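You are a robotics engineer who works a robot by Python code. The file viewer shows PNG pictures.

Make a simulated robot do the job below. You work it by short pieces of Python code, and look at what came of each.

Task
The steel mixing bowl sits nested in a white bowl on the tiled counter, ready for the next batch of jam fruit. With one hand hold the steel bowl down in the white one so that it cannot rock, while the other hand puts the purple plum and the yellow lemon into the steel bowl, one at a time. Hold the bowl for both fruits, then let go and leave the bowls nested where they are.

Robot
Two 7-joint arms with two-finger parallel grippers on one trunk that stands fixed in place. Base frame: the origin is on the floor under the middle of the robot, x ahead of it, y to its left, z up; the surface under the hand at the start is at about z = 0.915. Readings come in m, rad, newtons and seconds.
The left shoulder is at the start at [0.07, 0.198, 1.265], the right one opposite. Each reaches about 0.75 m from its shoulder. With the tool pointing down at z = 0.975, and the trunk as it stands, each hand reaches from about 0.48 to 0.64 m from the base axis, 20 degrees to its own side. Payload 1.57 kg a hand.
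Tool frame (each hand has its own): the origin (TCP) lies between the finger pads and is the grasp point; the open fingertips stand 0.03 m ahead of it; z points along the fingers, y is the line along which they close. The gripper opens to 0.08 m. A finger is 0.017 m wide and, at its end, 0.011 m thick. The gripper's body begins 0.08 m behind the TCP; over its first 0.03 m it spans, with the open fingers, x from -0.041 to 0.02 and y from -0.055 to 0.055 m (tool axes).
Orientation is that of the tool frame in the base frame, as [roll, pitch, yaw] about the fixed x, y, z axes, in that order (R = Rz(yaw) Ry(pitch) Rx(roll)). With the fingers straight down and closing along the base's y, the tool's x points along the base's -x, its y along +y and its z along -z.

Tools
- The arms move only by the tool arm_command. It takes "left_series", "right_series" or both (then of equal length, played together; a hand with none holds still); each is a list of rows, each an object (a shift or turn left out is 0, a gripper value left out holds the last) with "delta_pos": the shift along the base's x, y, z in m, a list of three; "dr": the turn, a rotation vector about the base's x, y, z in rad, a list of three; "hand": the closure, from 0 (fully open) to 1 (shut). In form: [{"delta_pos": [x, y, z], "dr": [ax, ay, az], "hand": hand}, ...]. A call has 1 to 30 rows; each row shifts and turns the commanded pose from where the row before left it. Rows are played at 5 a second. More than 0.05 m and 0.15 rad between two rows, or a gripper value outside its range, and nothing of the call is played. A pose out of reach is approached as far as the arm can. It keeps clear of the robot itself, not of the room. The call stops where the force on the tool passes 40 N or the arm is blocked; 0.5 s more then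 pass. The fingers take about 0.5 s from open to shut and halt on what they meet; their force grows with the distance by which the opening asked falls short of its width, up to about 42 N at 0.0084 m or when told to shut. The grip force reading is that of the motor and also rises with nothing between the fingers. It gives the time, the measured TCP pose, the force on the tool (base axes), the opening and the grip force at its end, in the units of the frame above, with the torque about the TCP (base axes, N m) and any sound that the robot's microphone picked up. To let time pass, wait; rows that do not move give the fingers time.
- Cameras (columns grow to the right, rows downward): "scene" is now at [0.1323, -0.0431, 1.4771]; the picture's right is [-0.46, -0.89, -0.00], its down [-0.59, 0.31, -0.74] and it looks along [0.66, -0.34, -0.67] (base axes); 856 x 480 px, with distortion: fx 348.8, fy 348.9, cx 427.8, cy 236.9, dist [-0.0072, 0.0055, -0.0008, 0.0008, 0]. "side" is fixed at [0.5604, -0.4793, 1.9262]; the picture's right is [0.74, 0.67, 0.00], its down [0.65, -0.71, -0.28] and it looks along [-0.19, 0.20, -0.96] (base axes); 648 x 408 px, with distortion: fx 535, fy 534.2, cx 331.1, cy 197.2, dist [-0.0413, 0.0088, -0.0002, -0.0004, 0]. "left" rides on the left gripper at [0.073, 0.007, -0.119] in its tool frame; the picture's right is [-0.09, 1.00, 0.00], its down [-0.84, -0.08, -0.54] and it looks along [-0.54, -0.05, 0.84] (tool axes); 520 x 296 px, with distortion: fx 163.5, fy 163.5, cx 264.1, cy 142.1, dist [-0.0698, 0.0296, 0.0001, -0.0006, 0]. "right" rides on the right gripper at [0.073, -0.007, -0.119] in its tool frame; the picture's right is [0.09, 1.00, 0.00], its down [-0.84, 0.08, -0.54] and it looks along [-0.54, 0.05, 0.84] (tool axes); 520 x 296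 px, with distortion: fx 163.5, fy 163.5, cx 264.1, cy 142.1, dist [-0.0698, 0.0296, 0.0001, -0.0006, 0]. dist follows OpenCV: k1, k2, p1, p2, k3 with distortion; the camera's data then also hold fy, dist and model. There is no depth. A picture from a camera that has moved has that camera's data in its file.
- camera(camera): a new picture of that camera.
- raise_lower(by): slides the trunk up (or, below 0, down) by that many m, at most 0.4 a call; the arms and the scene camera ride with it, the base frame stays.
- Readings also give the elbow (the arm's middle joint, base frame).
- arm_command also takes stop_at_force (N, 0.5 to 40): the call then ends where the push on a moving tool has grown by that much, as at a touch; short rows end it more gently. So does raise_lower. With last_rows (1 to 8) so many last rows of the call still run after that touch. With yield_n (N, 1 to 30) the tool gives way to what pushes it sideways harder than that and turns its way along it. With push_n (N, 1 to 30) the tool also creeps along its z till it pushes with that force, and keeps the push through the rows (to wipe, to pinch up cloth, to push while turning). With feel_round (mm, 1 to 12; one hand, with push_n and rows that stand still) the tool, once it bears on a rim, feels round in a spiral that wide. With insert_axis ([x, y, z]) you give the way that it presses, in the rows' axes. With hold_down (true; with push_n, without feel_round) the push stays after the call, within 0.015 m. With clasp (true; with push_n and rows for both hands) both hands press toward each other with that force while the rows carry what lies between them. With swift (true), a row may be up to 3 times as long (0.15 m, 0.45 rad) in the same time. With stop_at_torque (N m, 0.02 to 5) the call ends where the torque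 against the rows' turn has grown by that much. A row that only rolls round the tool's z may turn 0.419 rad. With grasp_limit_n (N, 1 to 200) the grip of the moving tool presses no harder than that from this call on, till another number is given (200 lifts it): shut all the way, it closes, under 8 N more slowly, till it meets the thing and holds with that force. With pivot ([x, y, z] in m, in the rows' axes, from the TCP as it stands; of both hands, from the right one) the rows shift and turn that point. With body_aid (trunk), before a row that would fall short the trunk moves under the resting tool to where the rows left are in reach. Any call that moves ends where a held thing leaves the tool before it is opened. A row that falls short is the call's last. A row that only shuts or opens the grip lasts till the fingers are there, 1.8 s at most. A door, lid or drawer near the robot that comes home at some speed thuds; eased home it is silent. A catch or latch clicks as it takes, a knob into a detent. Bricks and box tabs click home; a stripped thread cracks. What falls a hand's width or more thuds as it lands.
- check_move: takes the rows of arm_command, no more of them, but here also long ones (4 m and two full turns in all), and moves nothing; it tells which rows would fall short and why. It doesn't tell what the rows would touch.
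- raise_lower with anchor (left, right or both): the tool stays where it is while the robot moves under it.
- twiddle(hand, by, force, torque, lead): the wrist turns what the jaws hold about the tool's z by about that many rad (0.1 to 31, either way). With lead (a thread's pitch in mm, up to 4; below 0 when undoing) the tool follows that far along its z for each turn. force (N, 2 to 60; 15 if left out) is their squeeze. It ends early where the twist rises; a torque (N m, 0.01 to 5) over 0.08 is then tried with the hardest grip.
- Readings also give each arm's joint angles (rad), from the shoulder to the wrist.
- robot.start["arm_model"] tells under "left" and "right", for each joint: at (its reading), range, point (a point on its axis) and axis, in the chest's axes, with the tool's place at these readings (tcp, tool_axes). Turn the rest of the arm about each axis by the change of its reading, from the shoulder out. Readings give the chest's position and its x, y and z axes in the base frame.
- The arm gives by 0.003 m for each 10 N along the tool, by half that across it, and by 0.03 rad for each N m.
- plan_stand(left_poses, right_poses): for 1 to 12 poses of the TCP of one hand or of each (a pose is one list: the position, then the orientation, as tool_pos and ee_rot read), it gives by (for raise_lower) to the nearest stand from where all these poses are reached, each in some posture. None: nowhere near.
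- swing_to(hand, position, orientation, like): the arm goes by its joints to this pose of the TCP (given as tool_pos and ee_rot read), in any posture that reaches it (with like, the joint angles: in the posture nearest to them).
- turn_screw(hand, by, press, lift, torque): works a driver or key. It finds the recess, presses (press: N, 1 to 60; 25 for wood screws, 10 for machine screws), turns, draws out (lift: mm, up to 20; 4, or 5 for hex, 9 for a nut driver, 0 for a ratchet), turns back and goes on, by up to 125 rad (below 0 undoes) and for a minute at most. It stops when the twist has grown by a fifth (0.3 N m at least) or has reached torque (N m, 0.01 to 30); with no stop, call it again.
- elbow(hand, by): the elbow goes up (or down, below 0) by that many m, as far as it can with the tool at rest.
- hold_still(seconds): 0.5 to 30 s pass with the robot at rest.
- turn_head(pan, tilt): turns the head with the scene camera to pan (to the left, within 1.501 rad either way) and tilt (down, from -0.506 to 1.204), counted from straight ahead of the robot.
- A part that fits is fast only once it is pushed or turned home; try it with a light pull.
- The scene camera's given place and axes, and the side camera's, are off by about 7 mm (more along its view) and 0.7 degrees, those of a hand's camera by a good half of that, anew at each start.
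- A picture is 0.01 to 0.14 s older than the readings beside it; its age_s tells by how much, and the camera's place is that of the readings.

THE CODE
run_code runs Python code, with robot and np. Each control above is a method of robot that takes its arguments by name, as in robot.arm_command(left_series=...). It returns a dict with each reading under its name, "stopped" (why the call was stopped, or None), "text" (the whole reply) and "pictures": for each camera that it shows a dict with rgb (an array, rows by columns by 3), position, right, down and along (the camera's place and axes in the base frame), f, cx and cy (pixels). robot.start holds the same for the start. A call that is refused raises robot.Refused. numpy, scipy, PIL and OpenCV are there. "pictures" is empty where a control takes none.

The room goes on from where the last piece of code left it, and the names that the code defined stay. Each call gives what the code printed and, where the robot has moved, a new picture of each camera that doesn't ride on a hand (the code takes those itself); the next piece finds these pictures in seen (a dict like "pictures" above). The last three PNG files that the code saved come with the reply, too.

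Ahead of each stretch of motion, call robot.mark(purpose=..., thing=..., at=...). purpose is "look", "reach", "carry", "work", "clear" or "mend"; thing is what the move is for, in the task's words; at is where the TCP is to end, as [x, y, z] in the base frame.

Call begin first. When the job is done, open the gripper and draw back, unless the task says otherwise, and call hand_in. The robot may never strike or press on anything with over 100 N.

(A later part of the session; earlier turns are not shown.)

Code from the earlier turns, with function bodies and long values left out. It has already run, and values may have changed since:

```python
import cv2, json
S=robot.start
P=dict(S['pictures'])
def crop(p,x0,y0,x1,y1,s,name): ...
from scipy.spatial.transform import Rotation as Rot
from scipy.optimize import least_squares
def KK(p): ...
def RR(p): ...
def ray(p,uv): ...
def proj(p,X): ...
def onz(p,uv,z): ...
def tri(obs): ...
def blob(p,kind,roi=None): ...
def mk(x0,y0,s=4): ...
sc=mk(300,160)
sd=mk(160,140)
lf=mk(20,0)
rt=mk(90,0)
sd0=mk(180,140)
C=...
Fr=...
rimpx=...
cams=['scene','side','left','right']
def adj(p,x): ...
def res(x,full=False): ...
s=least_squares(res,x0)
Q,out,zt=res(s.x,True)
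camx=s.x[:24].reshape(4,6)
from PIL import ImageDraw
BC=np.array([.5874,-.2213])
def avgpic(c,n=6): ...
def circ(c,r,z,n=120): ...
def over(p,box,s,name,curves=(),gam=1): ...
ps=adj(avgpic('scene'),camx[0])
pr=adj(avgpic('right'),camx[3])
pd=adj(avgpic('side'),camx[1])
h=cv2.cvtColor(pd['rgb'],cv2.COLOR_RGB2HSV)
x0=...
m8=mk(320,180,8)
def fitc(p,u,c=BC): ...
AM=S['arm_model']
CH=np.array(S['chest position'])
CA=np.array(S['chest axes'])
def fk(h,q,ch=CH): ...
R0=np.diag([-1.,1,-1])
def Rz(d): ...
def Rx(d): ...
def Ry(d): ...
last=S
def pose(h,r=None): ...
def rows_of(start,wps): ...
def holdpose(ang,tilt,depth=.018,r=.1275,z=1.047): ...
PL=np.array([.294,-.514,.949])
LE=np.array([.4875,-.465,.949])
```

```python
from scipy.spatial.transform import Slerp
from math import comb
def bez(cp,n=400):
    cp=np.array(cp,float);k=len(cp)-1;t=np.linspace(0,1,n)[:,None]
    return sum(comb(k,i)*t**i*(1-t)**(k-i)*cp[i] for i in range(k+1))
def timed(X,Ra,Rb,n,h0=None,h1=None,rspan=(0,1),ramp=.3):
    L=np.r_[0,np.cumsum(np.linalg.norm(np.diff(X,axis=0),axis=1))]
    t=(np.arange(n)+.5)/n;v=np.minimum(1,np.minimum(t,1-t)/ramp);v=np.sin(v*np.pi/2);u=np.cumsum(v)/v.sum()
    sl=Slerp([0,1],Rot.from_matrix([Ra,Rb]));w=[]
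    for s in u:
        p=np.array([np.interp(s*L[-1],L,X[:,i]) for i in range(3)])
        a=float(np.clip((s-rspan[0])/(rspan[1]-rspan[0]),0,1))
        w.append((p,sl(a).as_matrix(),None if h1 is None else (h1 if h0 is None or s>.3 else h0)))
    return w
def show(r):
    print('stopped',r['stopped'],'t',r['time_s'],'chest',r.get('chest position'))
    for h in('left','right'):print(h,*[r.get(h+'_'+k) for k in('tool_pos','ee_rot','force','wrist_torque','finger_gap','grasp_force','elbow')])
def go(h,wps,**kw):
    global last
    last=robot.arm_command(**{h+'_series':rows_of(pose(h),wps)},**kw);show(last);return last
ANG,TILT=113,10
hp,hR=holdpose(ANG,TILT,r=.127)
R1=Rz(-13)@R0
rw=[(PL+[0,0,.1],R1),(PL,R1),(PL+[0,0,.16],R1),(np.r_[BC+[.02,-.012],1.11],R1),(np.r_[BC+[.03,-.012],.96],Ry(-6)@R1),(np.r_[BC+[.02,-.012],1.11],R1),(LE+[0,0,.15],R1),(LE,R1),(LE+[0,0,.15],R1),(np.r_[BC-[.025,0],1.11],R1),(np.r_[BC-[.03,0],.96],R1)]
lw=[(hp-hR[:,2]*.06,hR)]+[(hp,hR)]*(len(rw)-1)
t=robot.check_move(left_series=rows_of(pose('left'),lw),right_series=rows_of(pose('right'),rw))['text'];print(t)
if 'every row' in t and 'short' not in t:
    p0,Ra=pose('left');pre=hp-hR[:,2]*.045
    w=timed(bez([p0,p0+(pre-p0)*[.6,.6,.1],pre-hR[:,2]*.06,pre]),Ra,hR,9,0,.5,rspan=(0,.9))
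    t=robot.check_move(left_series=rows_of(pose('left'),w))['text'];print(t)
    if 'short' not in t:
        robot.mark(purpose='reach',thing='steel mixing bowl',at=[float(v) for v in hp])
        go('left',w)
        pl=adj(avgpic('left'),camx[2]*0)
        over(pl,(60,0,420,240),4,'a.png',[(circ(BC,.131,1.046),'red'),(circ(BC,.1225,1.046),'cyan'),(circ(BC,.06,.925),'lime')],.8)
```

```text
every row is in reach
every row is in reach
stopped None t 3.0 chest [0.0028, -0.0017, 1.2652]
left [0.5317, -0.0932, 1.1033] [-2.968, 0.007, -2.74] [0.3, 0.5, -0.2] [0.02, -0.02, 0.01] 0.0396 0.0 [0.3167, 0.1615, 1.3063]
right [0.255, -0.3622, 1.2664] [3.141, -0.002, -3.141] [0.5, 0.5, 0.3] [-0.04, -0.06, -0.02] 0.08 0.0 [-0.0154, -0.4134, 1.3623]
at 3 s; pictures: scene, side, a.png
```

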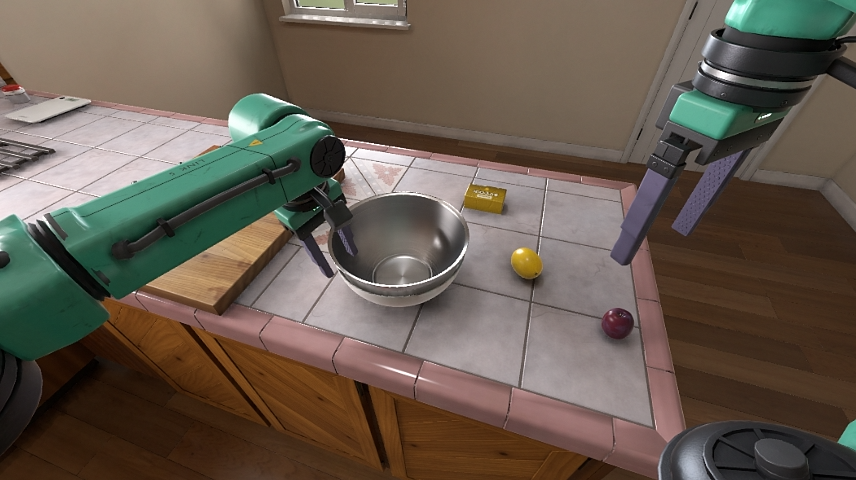

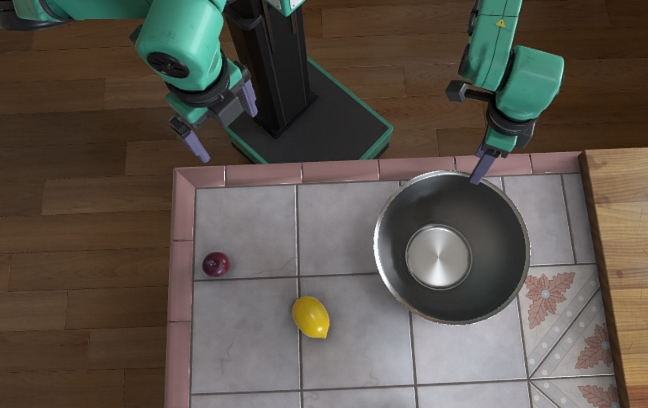

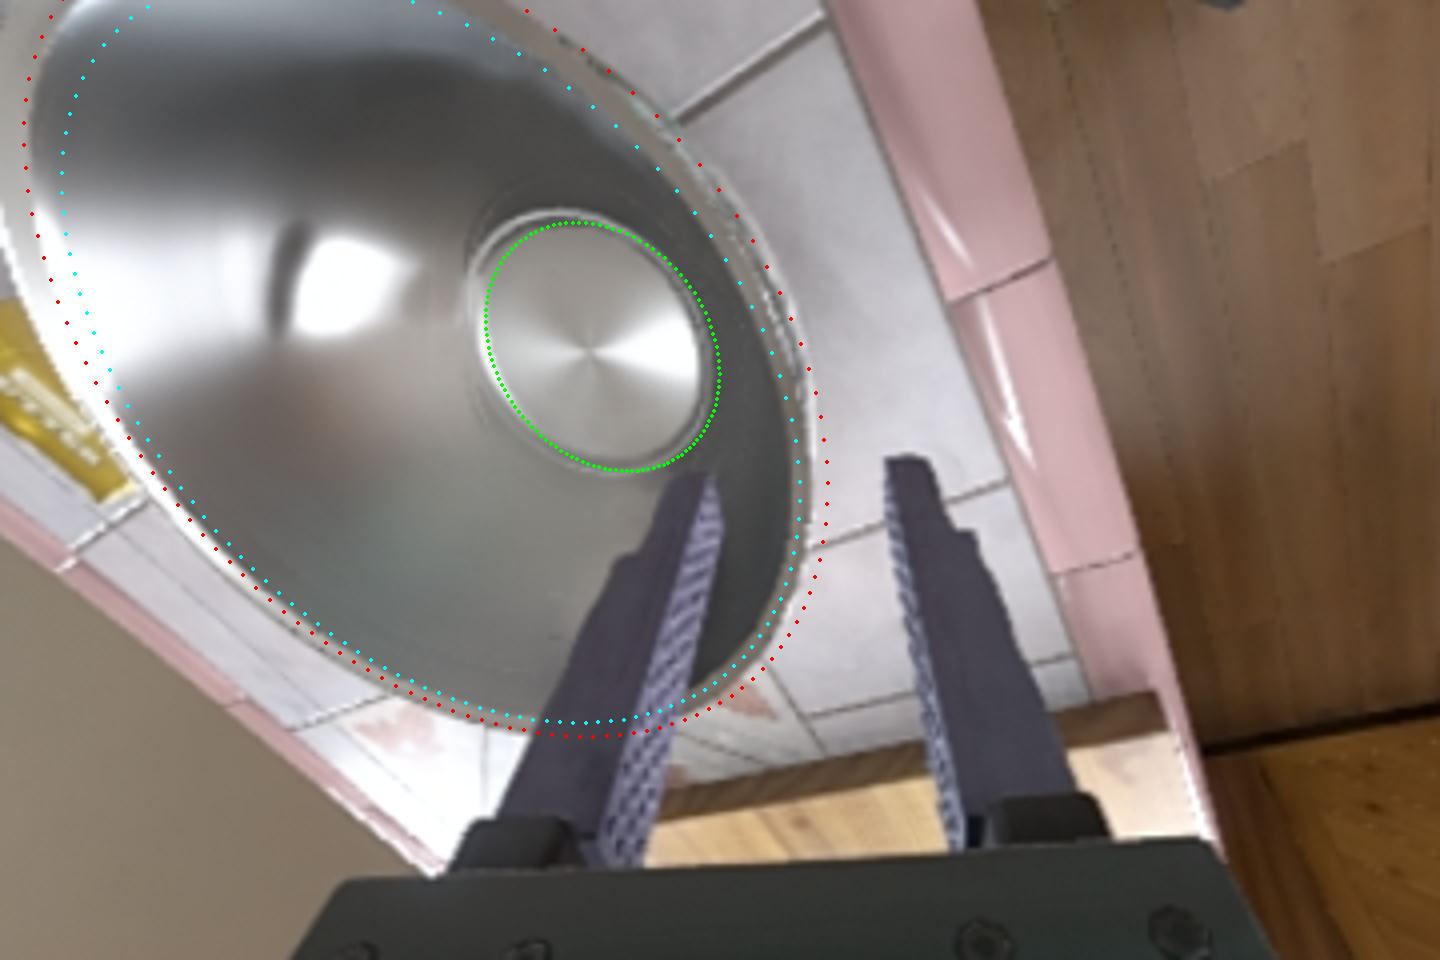

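```python
def adjhand(p,h,x=None):
    x=camx[2 if h=='left' else 3] if x is None else x
    D=pose(h)[1]@pose(h,S)[1].T
    return adj(p,np.r_[D@x[:3],D@x[3:]])
def fing(h):
    p,R=pose(h);g=last[h+'_finger_gap']/2
    return np.array([p+R@[x,s*g,z] for s in(-1,1) for x in(-.0085,.0085) for z in np.arange(-.06,.031,.01)])
pl2=adjhand(pl,'left')
tp,tR=pose('left')
over(pl2,(40,0,340,230),4,'a.png',[(circ(BC,.131,1.046),'red'),(circ(BC,.1225,1.046),'cyan'),(circ(BC,.06,.925),'lime'),(fing('left'),'yellow'),(np.array([tp+tR[:,2]*d for d in(.03,.057,.075)]),'magenta')],.8)
over(adj(avgpic('scene'),camx[0]),(290,200,400,300),8,'b.png',[(circ(BC,.131,1.046),'red'),(fing('left'),'yellow')],.8)
over(adj(avgpic('side'),camx[1]),(440,130,530,220),8,'c.png',[(circ(BC,.131,1.046),'red'),(fing('left'),'yellow')],.8)
```

```text
at 3 s; pictures: a.png, b.png, c.png
```

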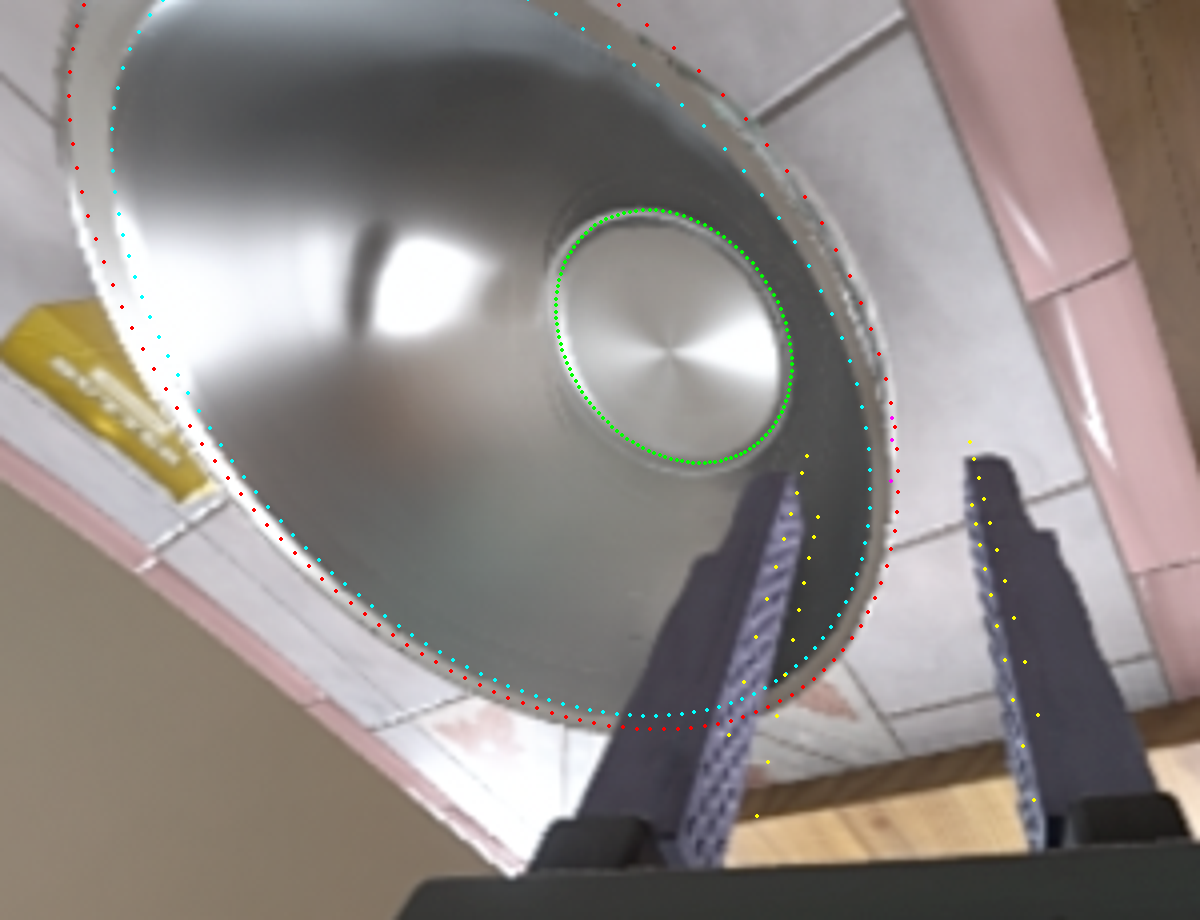

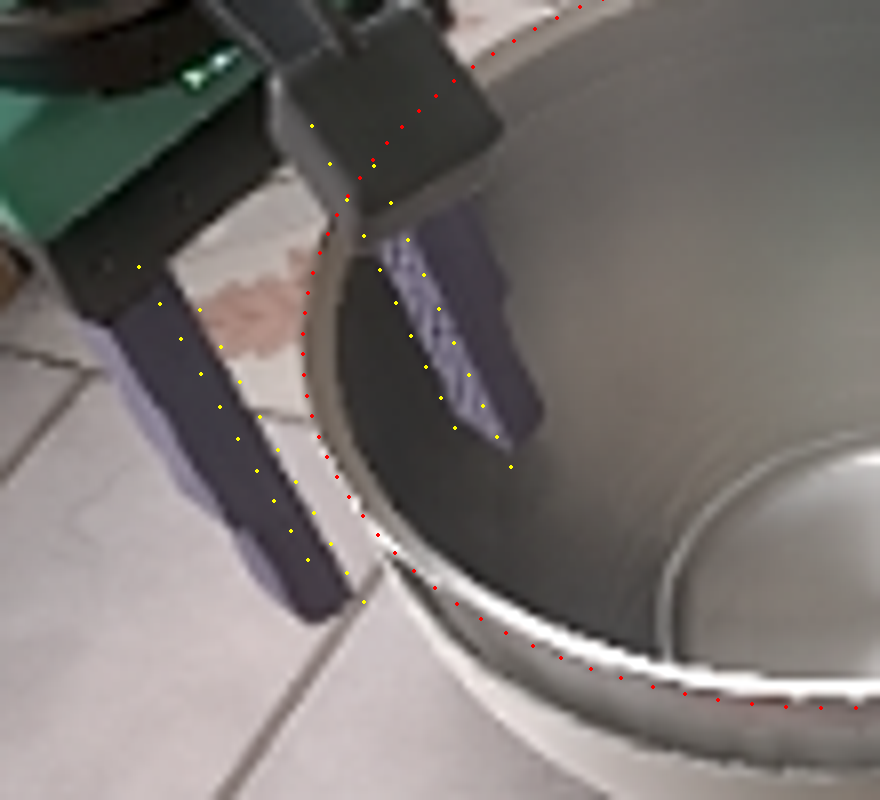

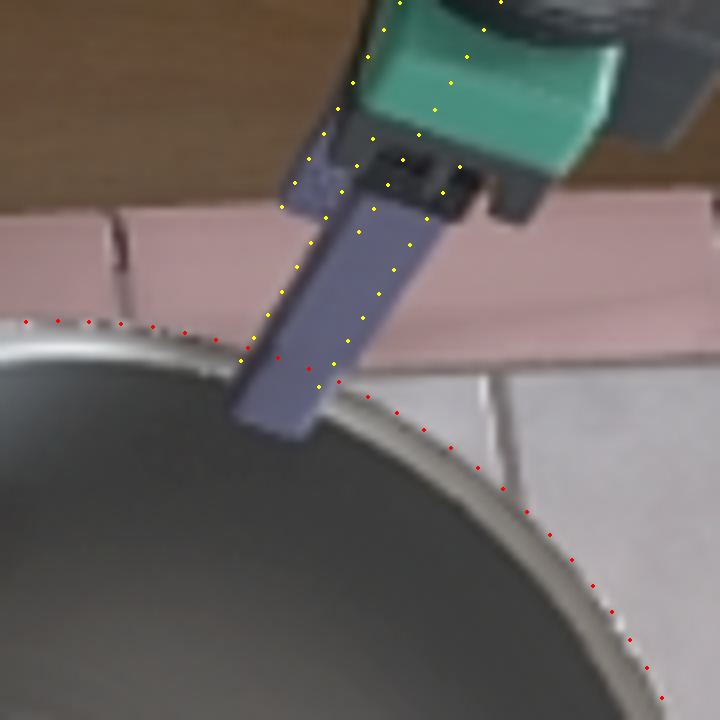

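```python
hp,hR=holdpose(ANG,TILT,depth=.020,r=.1262)
p0,Ra=pose('left')
robot.mark(purpose='reach',thing='steel mixing bowl',at=[float(v) for v in hp])
w=timed(bez([p0,hp]),Ra,hR,5,.5,.6)
r=go('left',w+[(hp,hR,.75),(hp,hR,1.0)],grasp_limit_n=25)
pl=adjhand(avgpic('left',3),'left')
cur=[(circ(BC,.131,1.046),'red'),(circ(BC,.1225,1.046),'cyan'),(circ(BC,.06,.925),'lime')]
over(pl,(40,0,340,230),4,'a.png',cur,.8)
over(adj(avgpic('scene',3),camx[0]),(300,180,480,315),6,'b.png',cur,.8)
over(adj(avgpic('side',3),camx[1]),(360,140,550,335),5,'c.png',cur,.8)
```

```text
stopped None t 5.5 chest [0.0029, -0.0012, 1.2661]
left [0.5398, -0.1034, 1.0595] [-2.959, -0.005, -2.733] [0.7, 1.3, 1.7] [-0.29, -0.22, 0.26] 0.008 27.1 [0.3142, 0.1437, 1.2801]
right [0.2563, -0.3632, 1.267] [3.141, -0.002, -3.141] [-0.4, 0.1, -0.2] [-0.02, 0.0, -0.01] 0.08 0.1 [-0.0154, -0.4134, 1.3623]
at 6 s; pictures: scene, side, a.png, b.png, c.png
```

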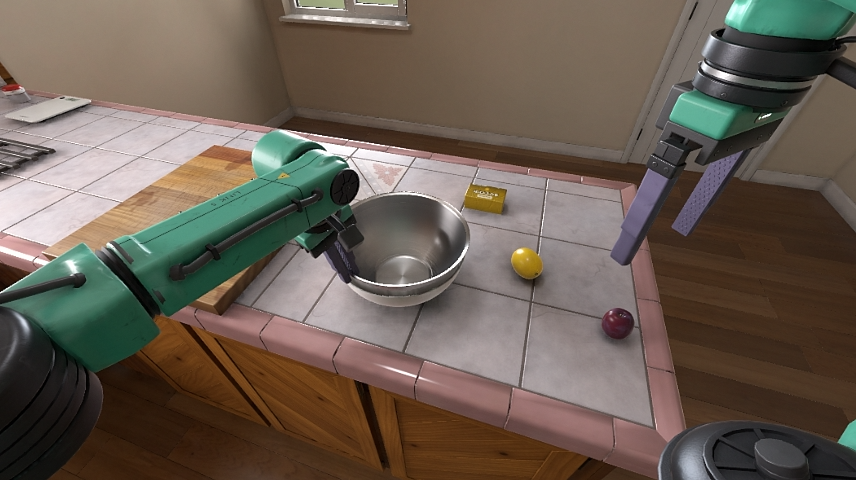

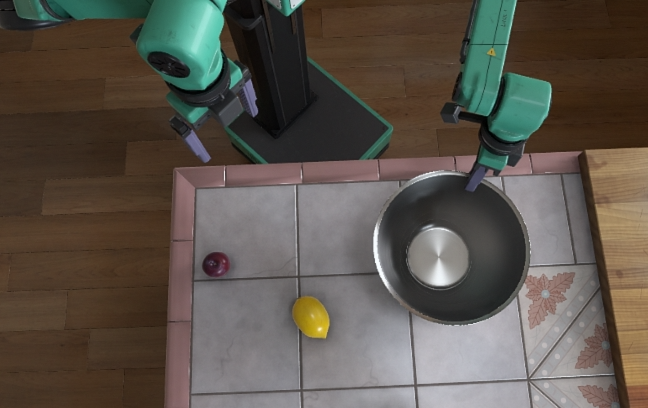

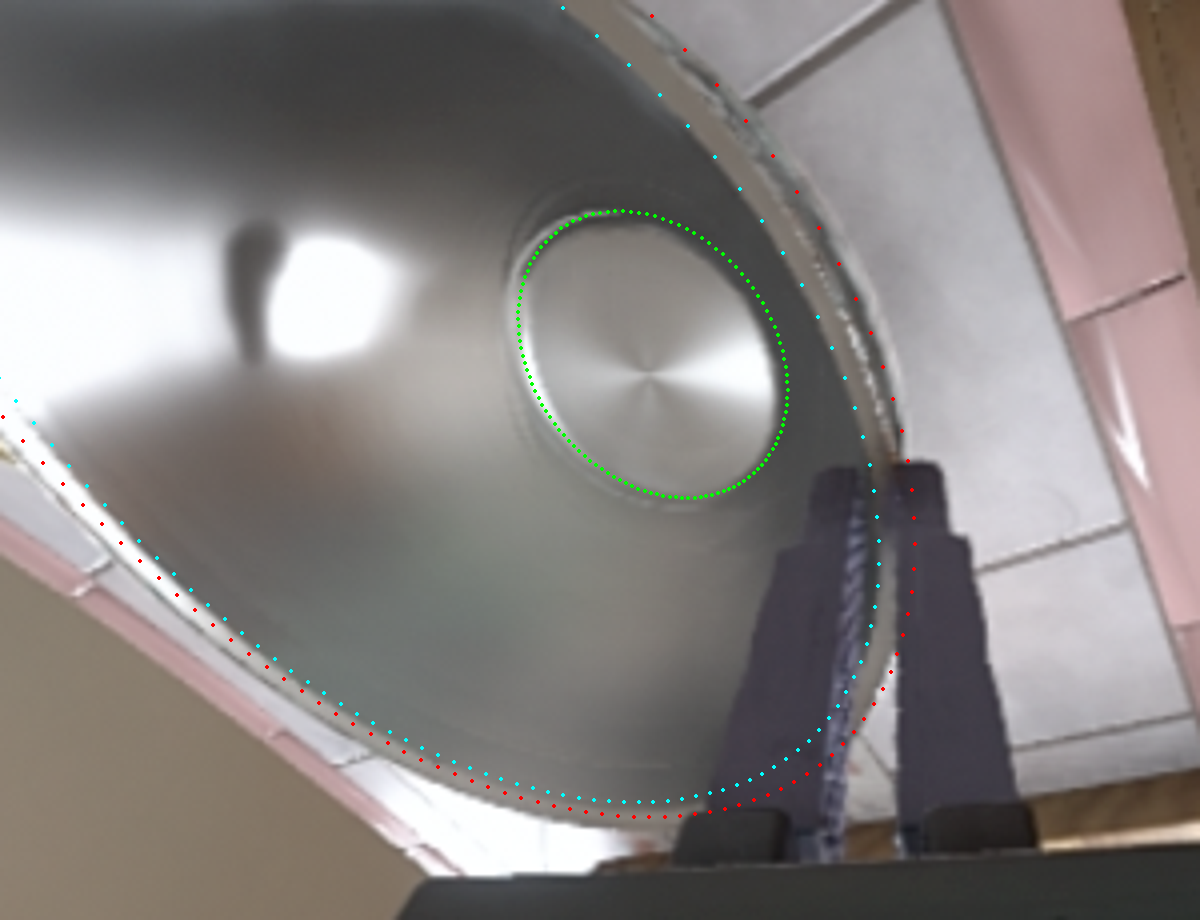

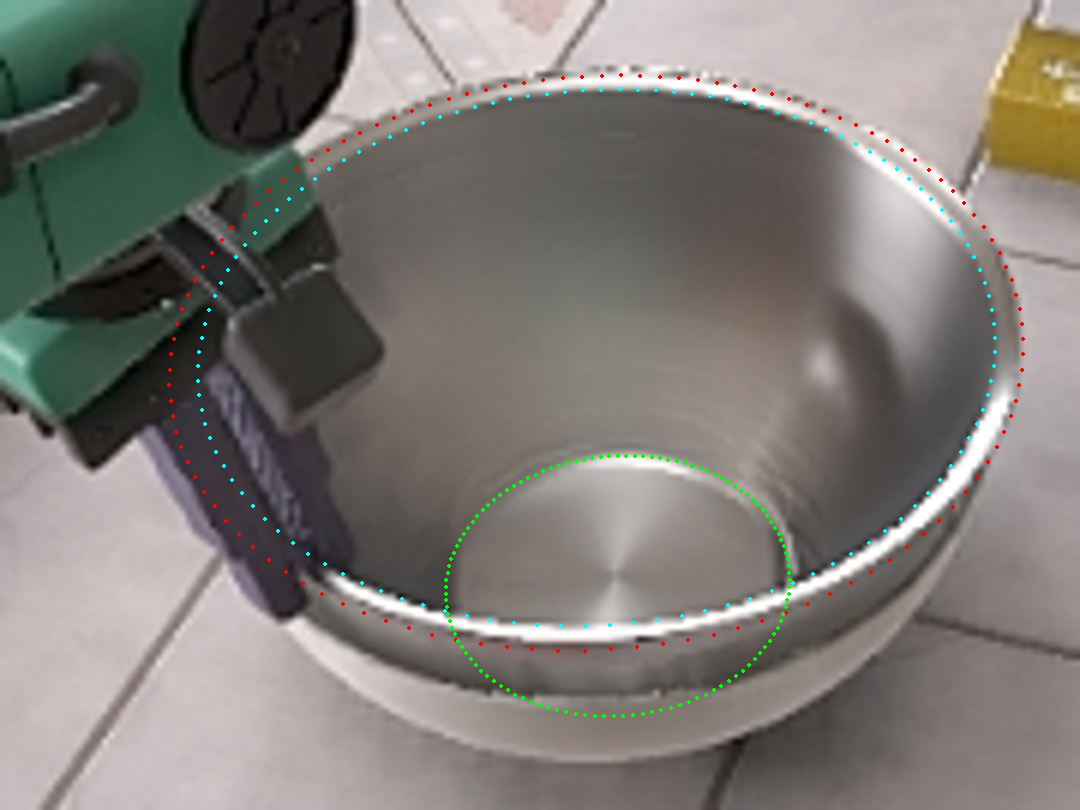

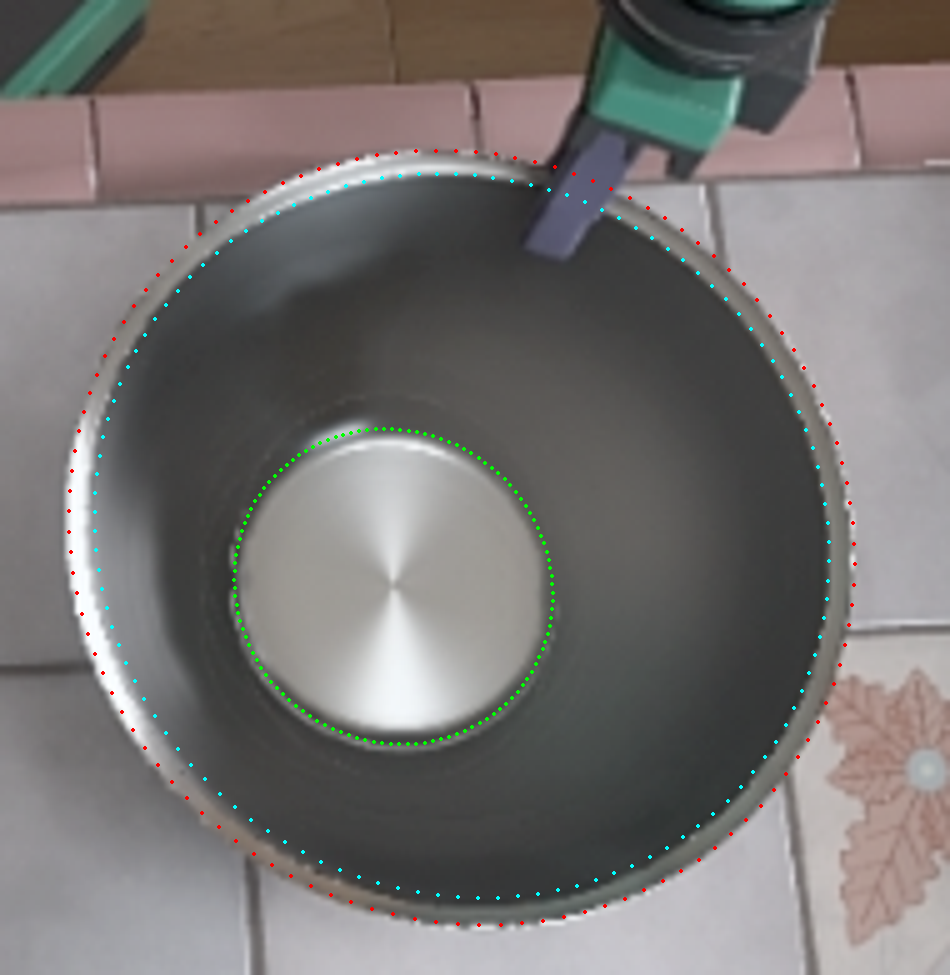

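```python
robot.mark(purpose='work',thing='steel mixing bowl',at=[float(v) for v in pose('left')[0]+hR[:,2]*.002])
last=robot.arm_command(left_series=[{'delta_pos':[0,0,0]}]*6,push_n=5,hold_down=True);show(last);print(last['text'][-600:])
over(adj(avgpic('scene',3),camx[0]),(300,180,480,315),6,'b.png',cur,.8)
over(adj(avgpic('side',3),camx[1]),(360,140,550,335),5,'c.png',cur,.8)
```

```text
stopped None t 6.9 chest [0.0027, -0.001, 1.266]
left [0.5393, -0.1032, 1.059] [-2.958, -0.004, -2.732] [2.3, 2.3, 2.8] [-0.36, -0.07, 0.27] 0.0077 27.0 [0.3186, 0.1472, 1.2821]
right [0.2561, -0.3634, 1.2669] [3.141, -0.002, -3.141] [-0.6, 0.3, 0.1] [-0.03, -0.02, 0.02] 0.08 0.0 [-0.0154, -0.4134, 1.3623]
ht_tool_pos: [0.2561, -0.3634, 1.2669]
right_ee_rot: [3.141, -0.002, -3.141]
right_force: [-0.6, 0.3, 0.1]
right_mean force: [0.24, 0.15, 0.0]
right_wrist_torque: [-0.03, -0.02, 0.02]
right_finger_gap: 0.08
right_grasp_force: 0.0
right_joint angles: [0.934, 2.122, -0.22, 2.238, 2.351, -1.915, 0.482]
right_elbow: [-0.0154, -0.4134, 1.3623]
left joints allow a turn about the tool's z of: [4.363, -1.571]
trunk travel left (down, up): [-0.838, 0.102]
chest position: [0.0027, -0.001, 1.266]
chest axes: [[1.0, 0.0, -0.0019], [0.0, 1.0, 0.0006], [0.0019, -0.0006, 1.0]]
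head pan, tilt: [-0.475, 0.731]
at 7 s; pictures: scene, side, b.png, c.png
```

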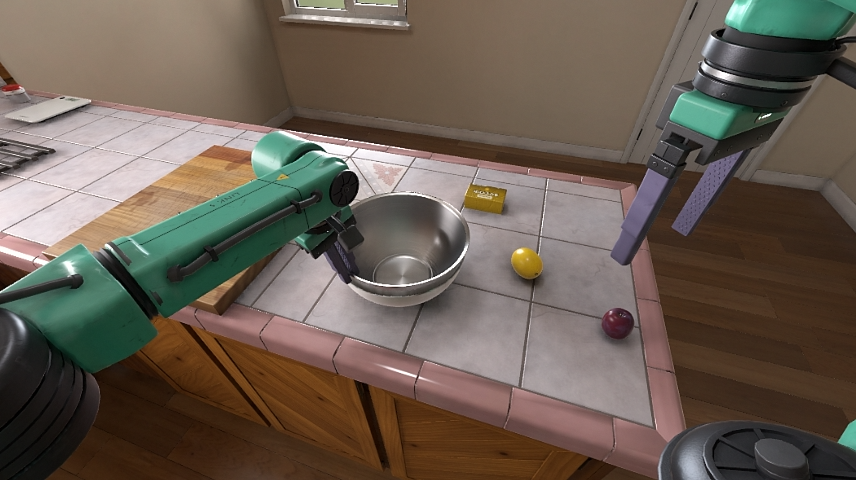

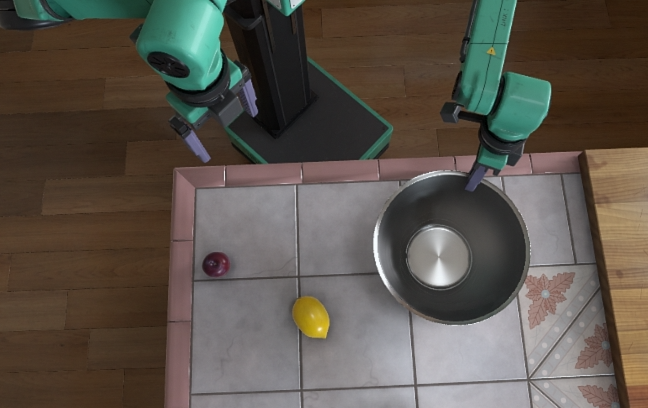

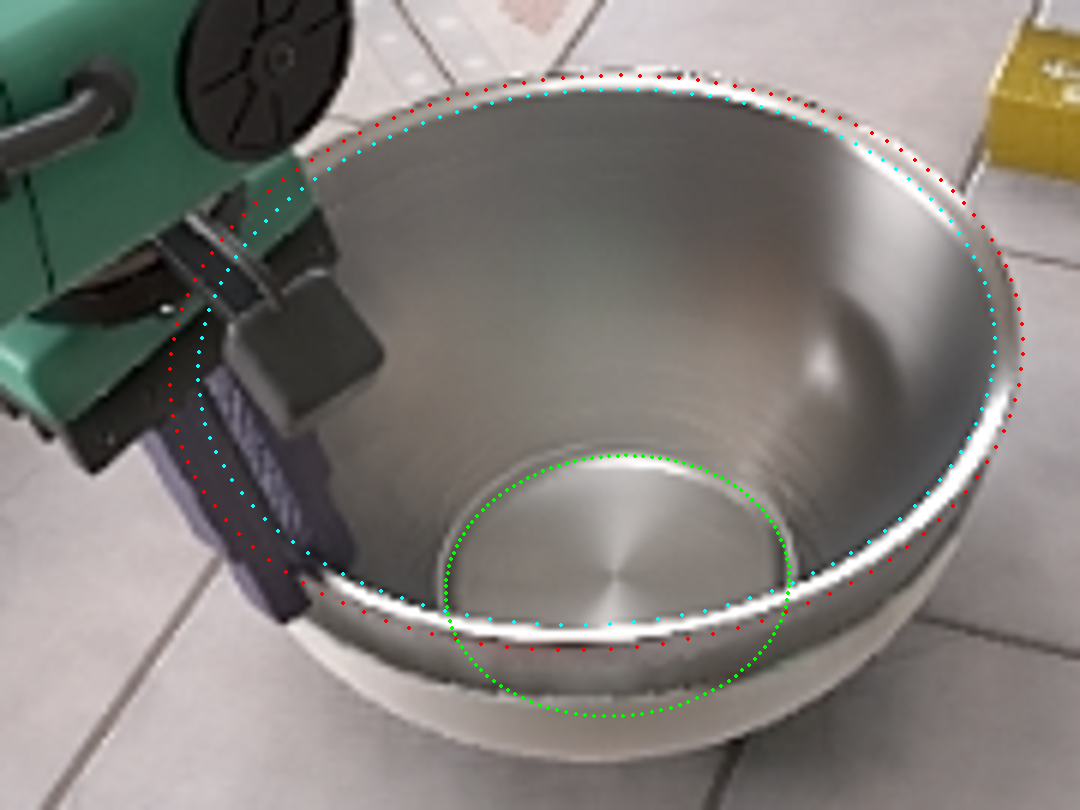

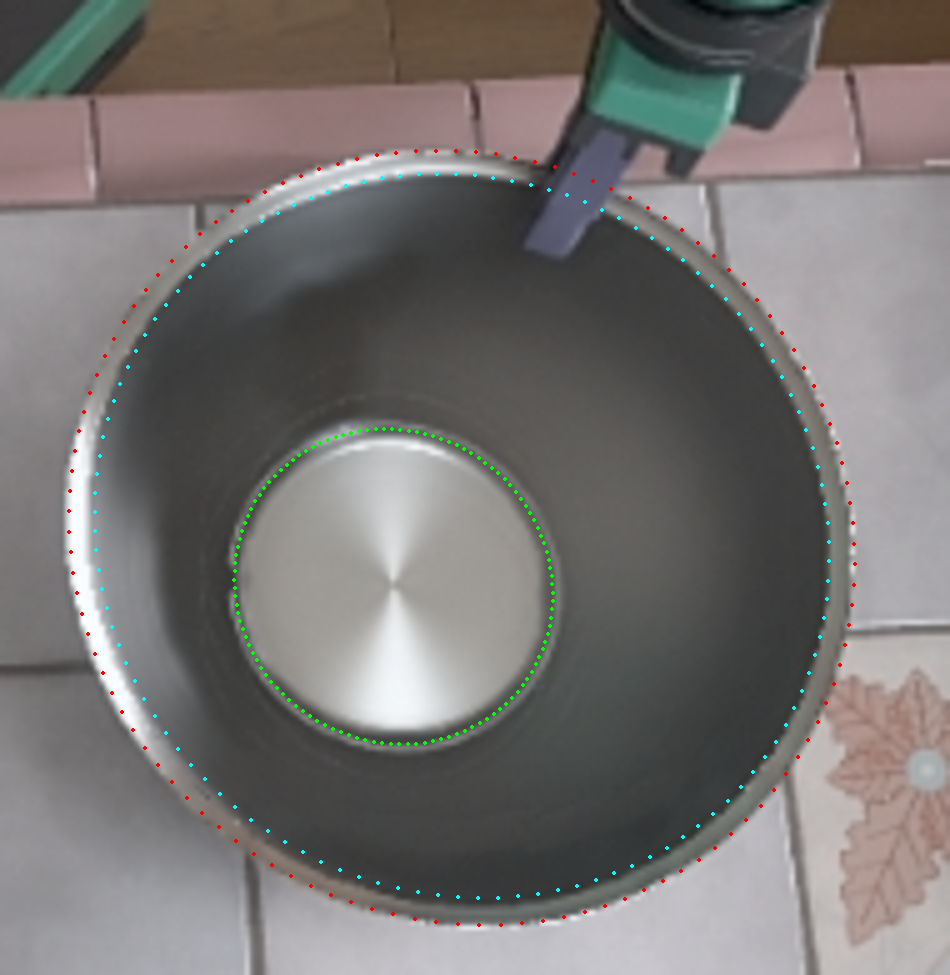

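```python
print(last['text'][:700])
p0,Ra=pose('right');pre=np.r_[PL[:2],1.015]
w=timed(bez([p0,p0+(pre-p0)*[.5,.5,.25],pre+[0,0,.09],pre]),Ra,R1,10,rspan=(0,.9))
t=robot.check_move(right_series=rows_of(pose('right'),w+[(PL,R1)]))['text'];print(t)
if 'short' not in t:
    robot.mark(purpose='reach',thing='purple plum',at=[float(v) for v in PL])
    go('right',w)
    pr=adjhand(avgpic('right',3),'right');tp,tR=pose('right')
    def sil(p,c,r,n=60):
        d=c-p['position'];D=np.linalg.norm(d);d=d/D;a=np.cross(d,[0,1,0]);a/=np.linalg.norm(a);b=np.cross(d,a);t=np.linspace(0,2*np.pi,n)[:,None]
        return c+(r*D/np.sqrt(D*D-r*r))*(np.cos(t)*a+np.sin(t)*b)
    over(pr,(170,30,360,200),6,'a.png',[(sil(pr,np.r_[PL[:2],.939],.025),'lime'),(fing('right'),'yellow'),(np.array([tp+tR[:,2]*d for d in(.03,.076)]),'cyan')],.8)
```

```text
time_s: 6.9
left_tool_pos: [0.5393, -0.1032, 1.059]
left_ee_rot: [-2.958, -0.004, -2.732]
left_force: [2.3, 2.3, 2.8]
left_mean force: [1.59, 2.87, 3.75]
left_still pressing with: 5
left_wrist_torque: [-0.36, -0.07, 0.27]
left_finger_gap: 0.0077
left_grasp_force: 27.0
left_joint angles: [1.641, -0.098, -1.674, 1.0, 1.703, -1.33, 1.499]
left_elbow: [0.3186, 0.1472, 1.2821]
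right_tool_pos: [0.2561, -0.3634, 1.2669]
right_ee_rot: [3.141, -0.002, -3.141]
right_force: [-0.6, 0.3, 0.1]
right_mean force: [0.24, 0.15, 0.0]
right_wrist_torque: [-0.03, -0.02, 0.02]
right_finger_gap: 0.08
right_grasp_force: 0.0
right_joint angles: [0.934, 2.122, -0.22, 2.238, 2.351, -1.915, 0.482]
right_elbow: [-0.0154
every row is in reach
stopped None t 10.0 chest [0.0027, -0.0009, 1.2652]
left [0.5395, -0.1029, 1.0579] [-2.957, -0.002, -2.731] [1.8, 3.0, 3.8] [-0.43, -0.2, 0.27] 0.0077 26.8 [0.314, 0.1479, 1.2808]
right [0.2965, -0.5125, 1.0137] [-3.14, 0.004, 2.915] [0.1, 0.6, 0.0] [0.0, 0.01, 0.01] 0.08 0.0 [0.0299, -0.4343, 1.3396]
at 10 s; pictures: scene, side, a.png
```

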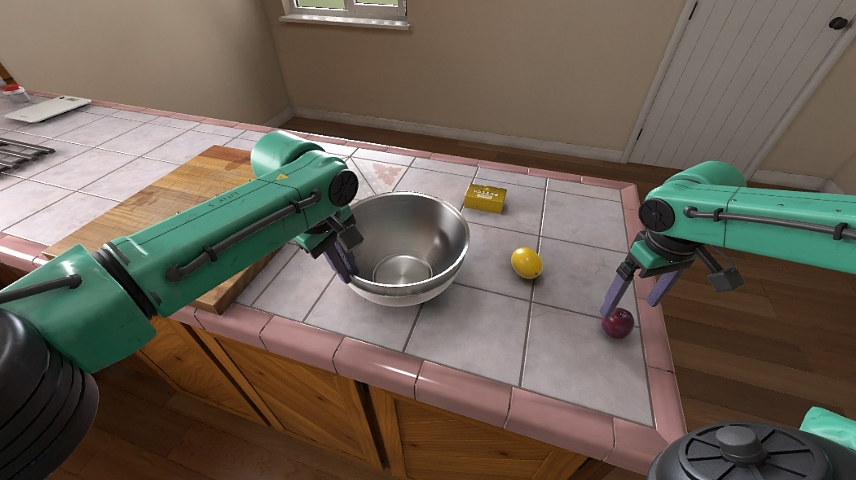

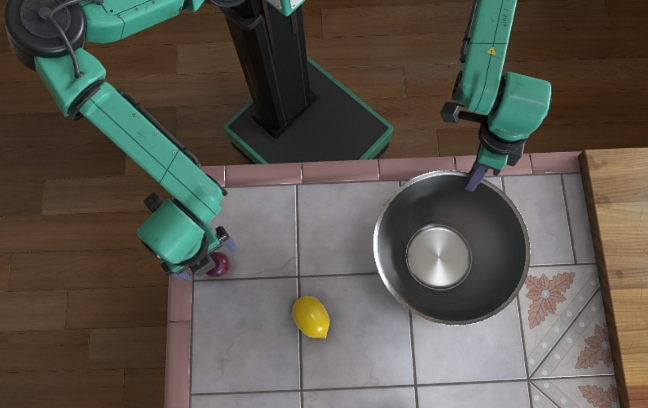

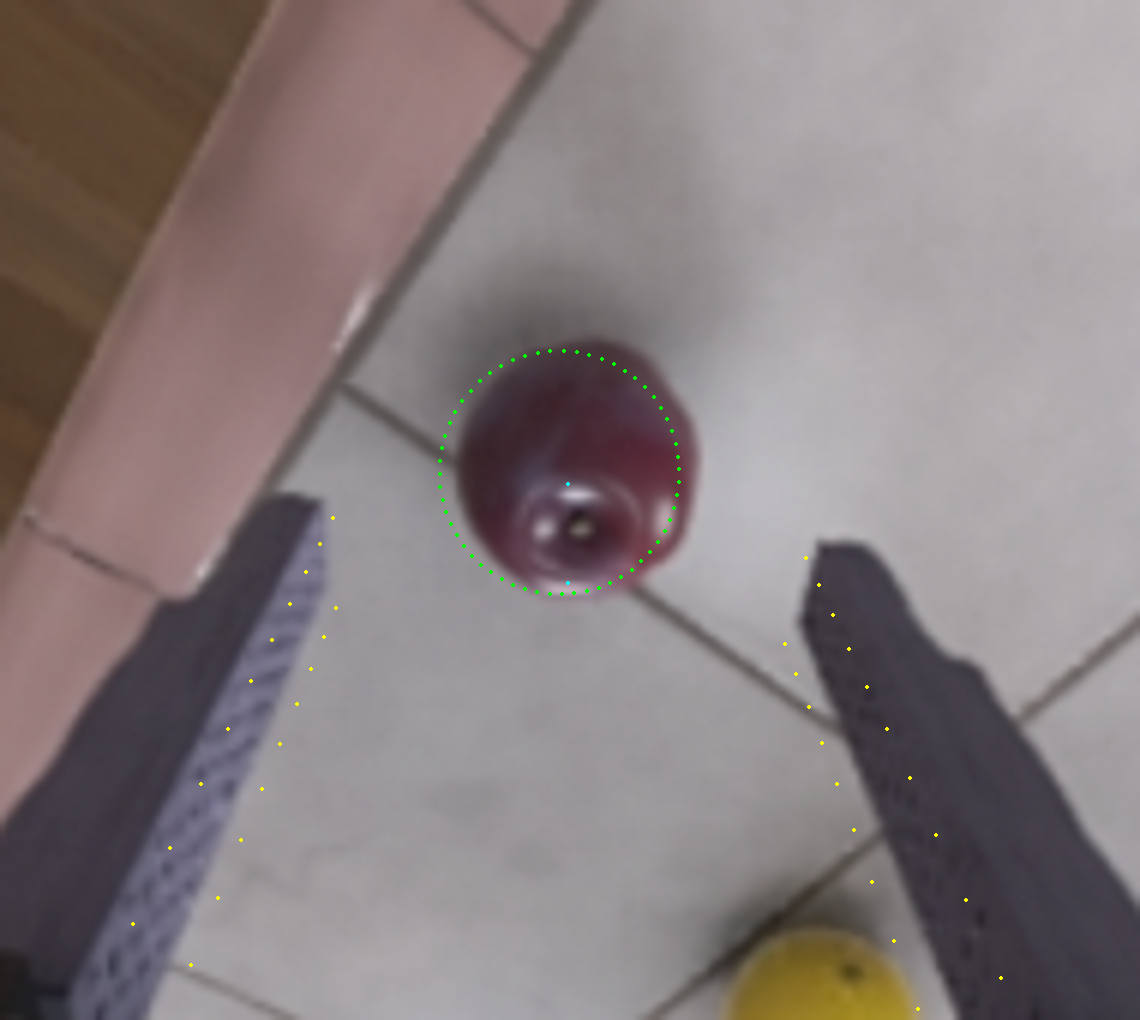

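```python
PL=np.array([.296,-.5107,.9495])
p0,Ra=pose('right')
robot.mark(purpose='reach',thing='purple plum',at=[float(v) for v in PL])
w=timed(bez([p0,PL]),Ra,R1,5,.1,.12)
go('right',w+[(PL,R1,.2),(PL,R1,1.0)],grasp_limit_n=9)
print(last.get('left_still pressing with'))
pr=adjhand(avgpic('right',3),'right');tp,tR=pose('right')
over(pr,(170,30,360,200),6,'a.png',[(sil(pr,np.r_[tp[:2],.94],.025),'lime'),(fing('right'),'yellow')],.8)
```

```text
stopped None t 13.7 chest [0.0016, -0.0019, 1.2639]
left [0.5395, -0.1029, 1.0578] [-2.957, -0.002, -2.731] [1.8, 2.8, 3.5] [-0.32, -0.05, 0.22] 0.0077 26.4 [0.3151, 0.1464, 1.2776]
right [0.2917, -0.5099, 0.9508] [-3.139, -0.002, 2.917] [1.3, -0.2, 0.4] [-0.01, -0.02, 0.0] 0.0465 5.9 [0.0485, -0.4447, 1.3221]
5
at 14 s; pictures: scene, side, a.png
```

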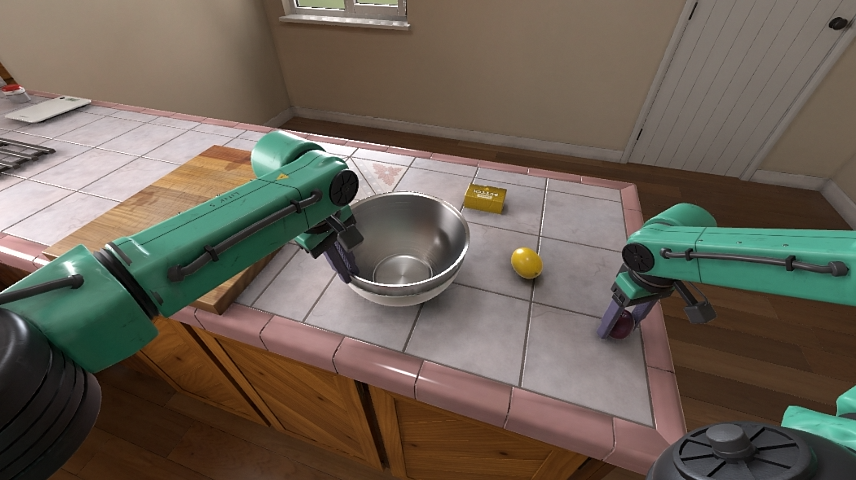

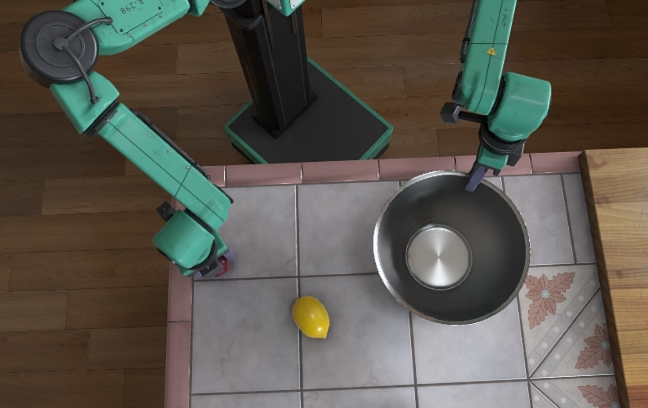

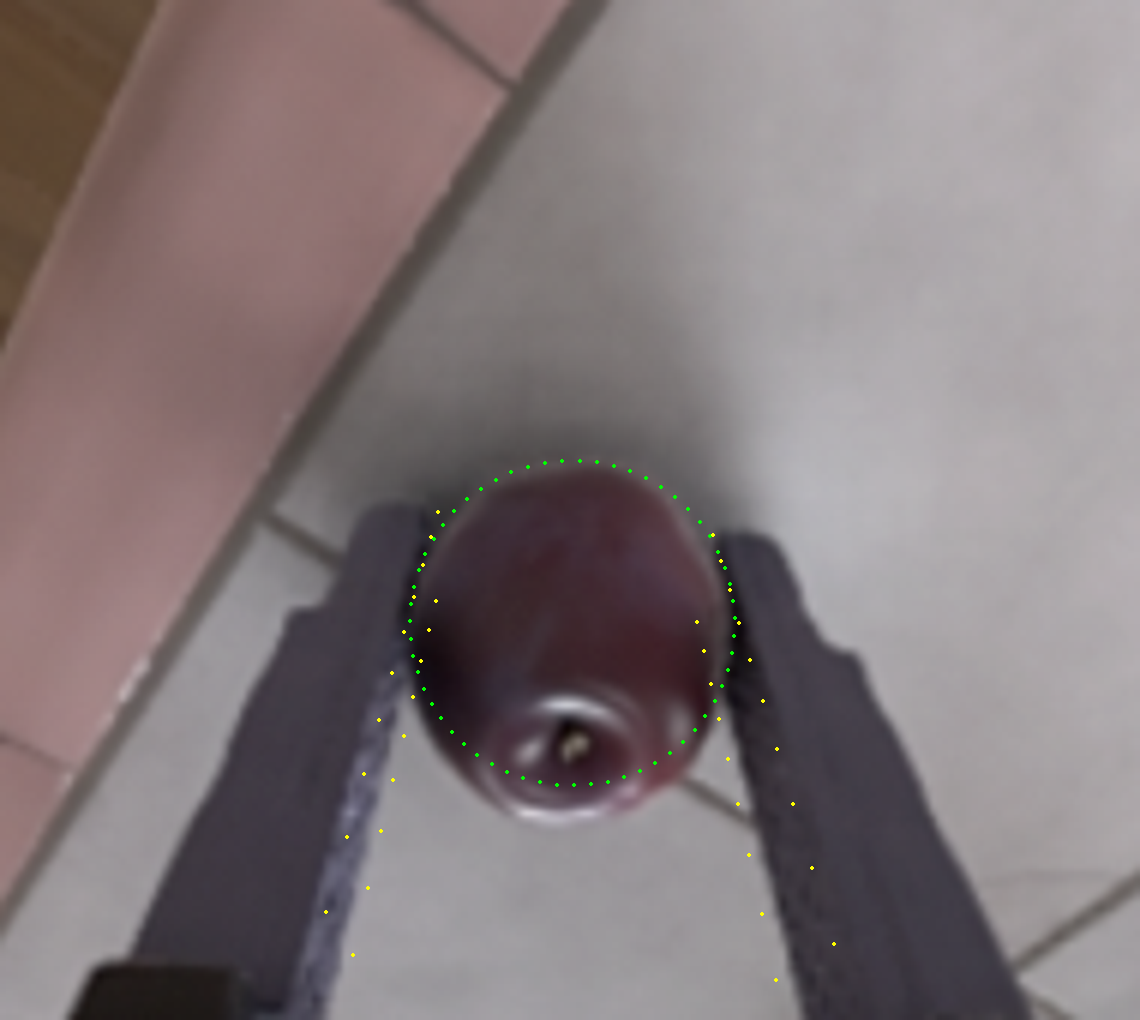

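```python
from scipy.interpolate import BSpline
def bsp(cp,n=500,k=2):
    cp=np.array(cp,float);m=len(cp);t=np.r_[[0]*k,np.linspace(0,1,m-k+1),[1]*k];return BSpline(t,cp,k)(np.linspace(0,1,n))
RIM=np.vstack([circ(BC,.131,1.048,200),circ(BC,.1225,1.048,200)])
def boxd(Y,lo,hi):return np.linalg.norm(np.maximum(0,np.maximum(np.array(lo)-Y,Y-np.array(hi))),axis=1).min()
def clear(start,w,hx=.03):
    o=[];pp,Rp=start
    for p,R,*_ in w:
        for a in(.25,.5,.75,1):
            Y=(RIM-(pp+(p-pp)*a))@R
            o.append([boxd(Y,[-hx,-.03,-.02],[hx,.03,.037]),boxd(Y,[-.01,-.052,-.08],[.01,.052,.03]),boxd(Y,[-.045,-.058,-.2],[.03,.058,-.08]),boxd(Y,[.03,-.03,-.16],[.098,.03,-.105])])
        pp=p
    return np.min(o,0)
p0,Ra=pose('right')
T1=np.r_[BC+[.027,-.008],.976];R2=Ry(-5)@R1
up=-R2[:,2]
w=timed(bsp([p0,p0+[0,0,.09],[.42,-.39,1.135],T1+up*.165,T1+up*.06,T1]),Ra,R2,22,rspan=(.1,.75),ramp=.25)
print(clear(pose('right'),w),max(np.linalg.norm(r['delta_pos']) for r in rows_of(pose('right'),w)))
t=robot.check_move(right_series=rows_of(pose('right'),w+[(T1-[0,0,.02],R2)]))['text'];print(t)
if 'short' not in t and clear(pose('right'),w).min()>.02:
    robot.mark(purpose='carry',thing='purple plum',at=[float(T1[0]),float(T1[1]),.961])
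    go('right',w);print(last.get('left_still pressing with'))
    pr=adjhand(avgpic('right',3),'right');tp,tR=pose('right')
    over(pr,(150,10,380,220),5,'a.png',[(sil(pr,tp+tR[:,2]*.011,.025),'lime'),(fing('right'),'yellow'),cur[2]],.8)
    pl=adjhand(avgpic('left',3),'left')
    over(pl,(40,0,340,230),4,'b.png',cur,.8)
```

```text
[0.0493 0.0552 0.0339 0.0441] 0.03589276567866609
every row is in reach
stopped stopped in row 8 (right hand): the held thing left the tool; the commanded pose is now the measured one t 16.0 chest [0.0021, -0.0017, 1.2639]
left [0.5396, -0.103, 1.0578] [-2.959, -0.002, -2.731] [0.2, 3.8, 3.4] [-0.34, -0.21, 0.21] 0.0077 26.5 [0.3151, 0.1464, 1.2776]
right [0.3812, -0.4276, 1.1026] [3.138, 0.028, 2.914] [0.2, 0.3, -0.1] [-0.01, 0.0, 0.02] 0.0367 0.1 [0.0762, -0.4459, 1.2946]
5
at 17 s; pictures: scene, side, a.png, b.png
```

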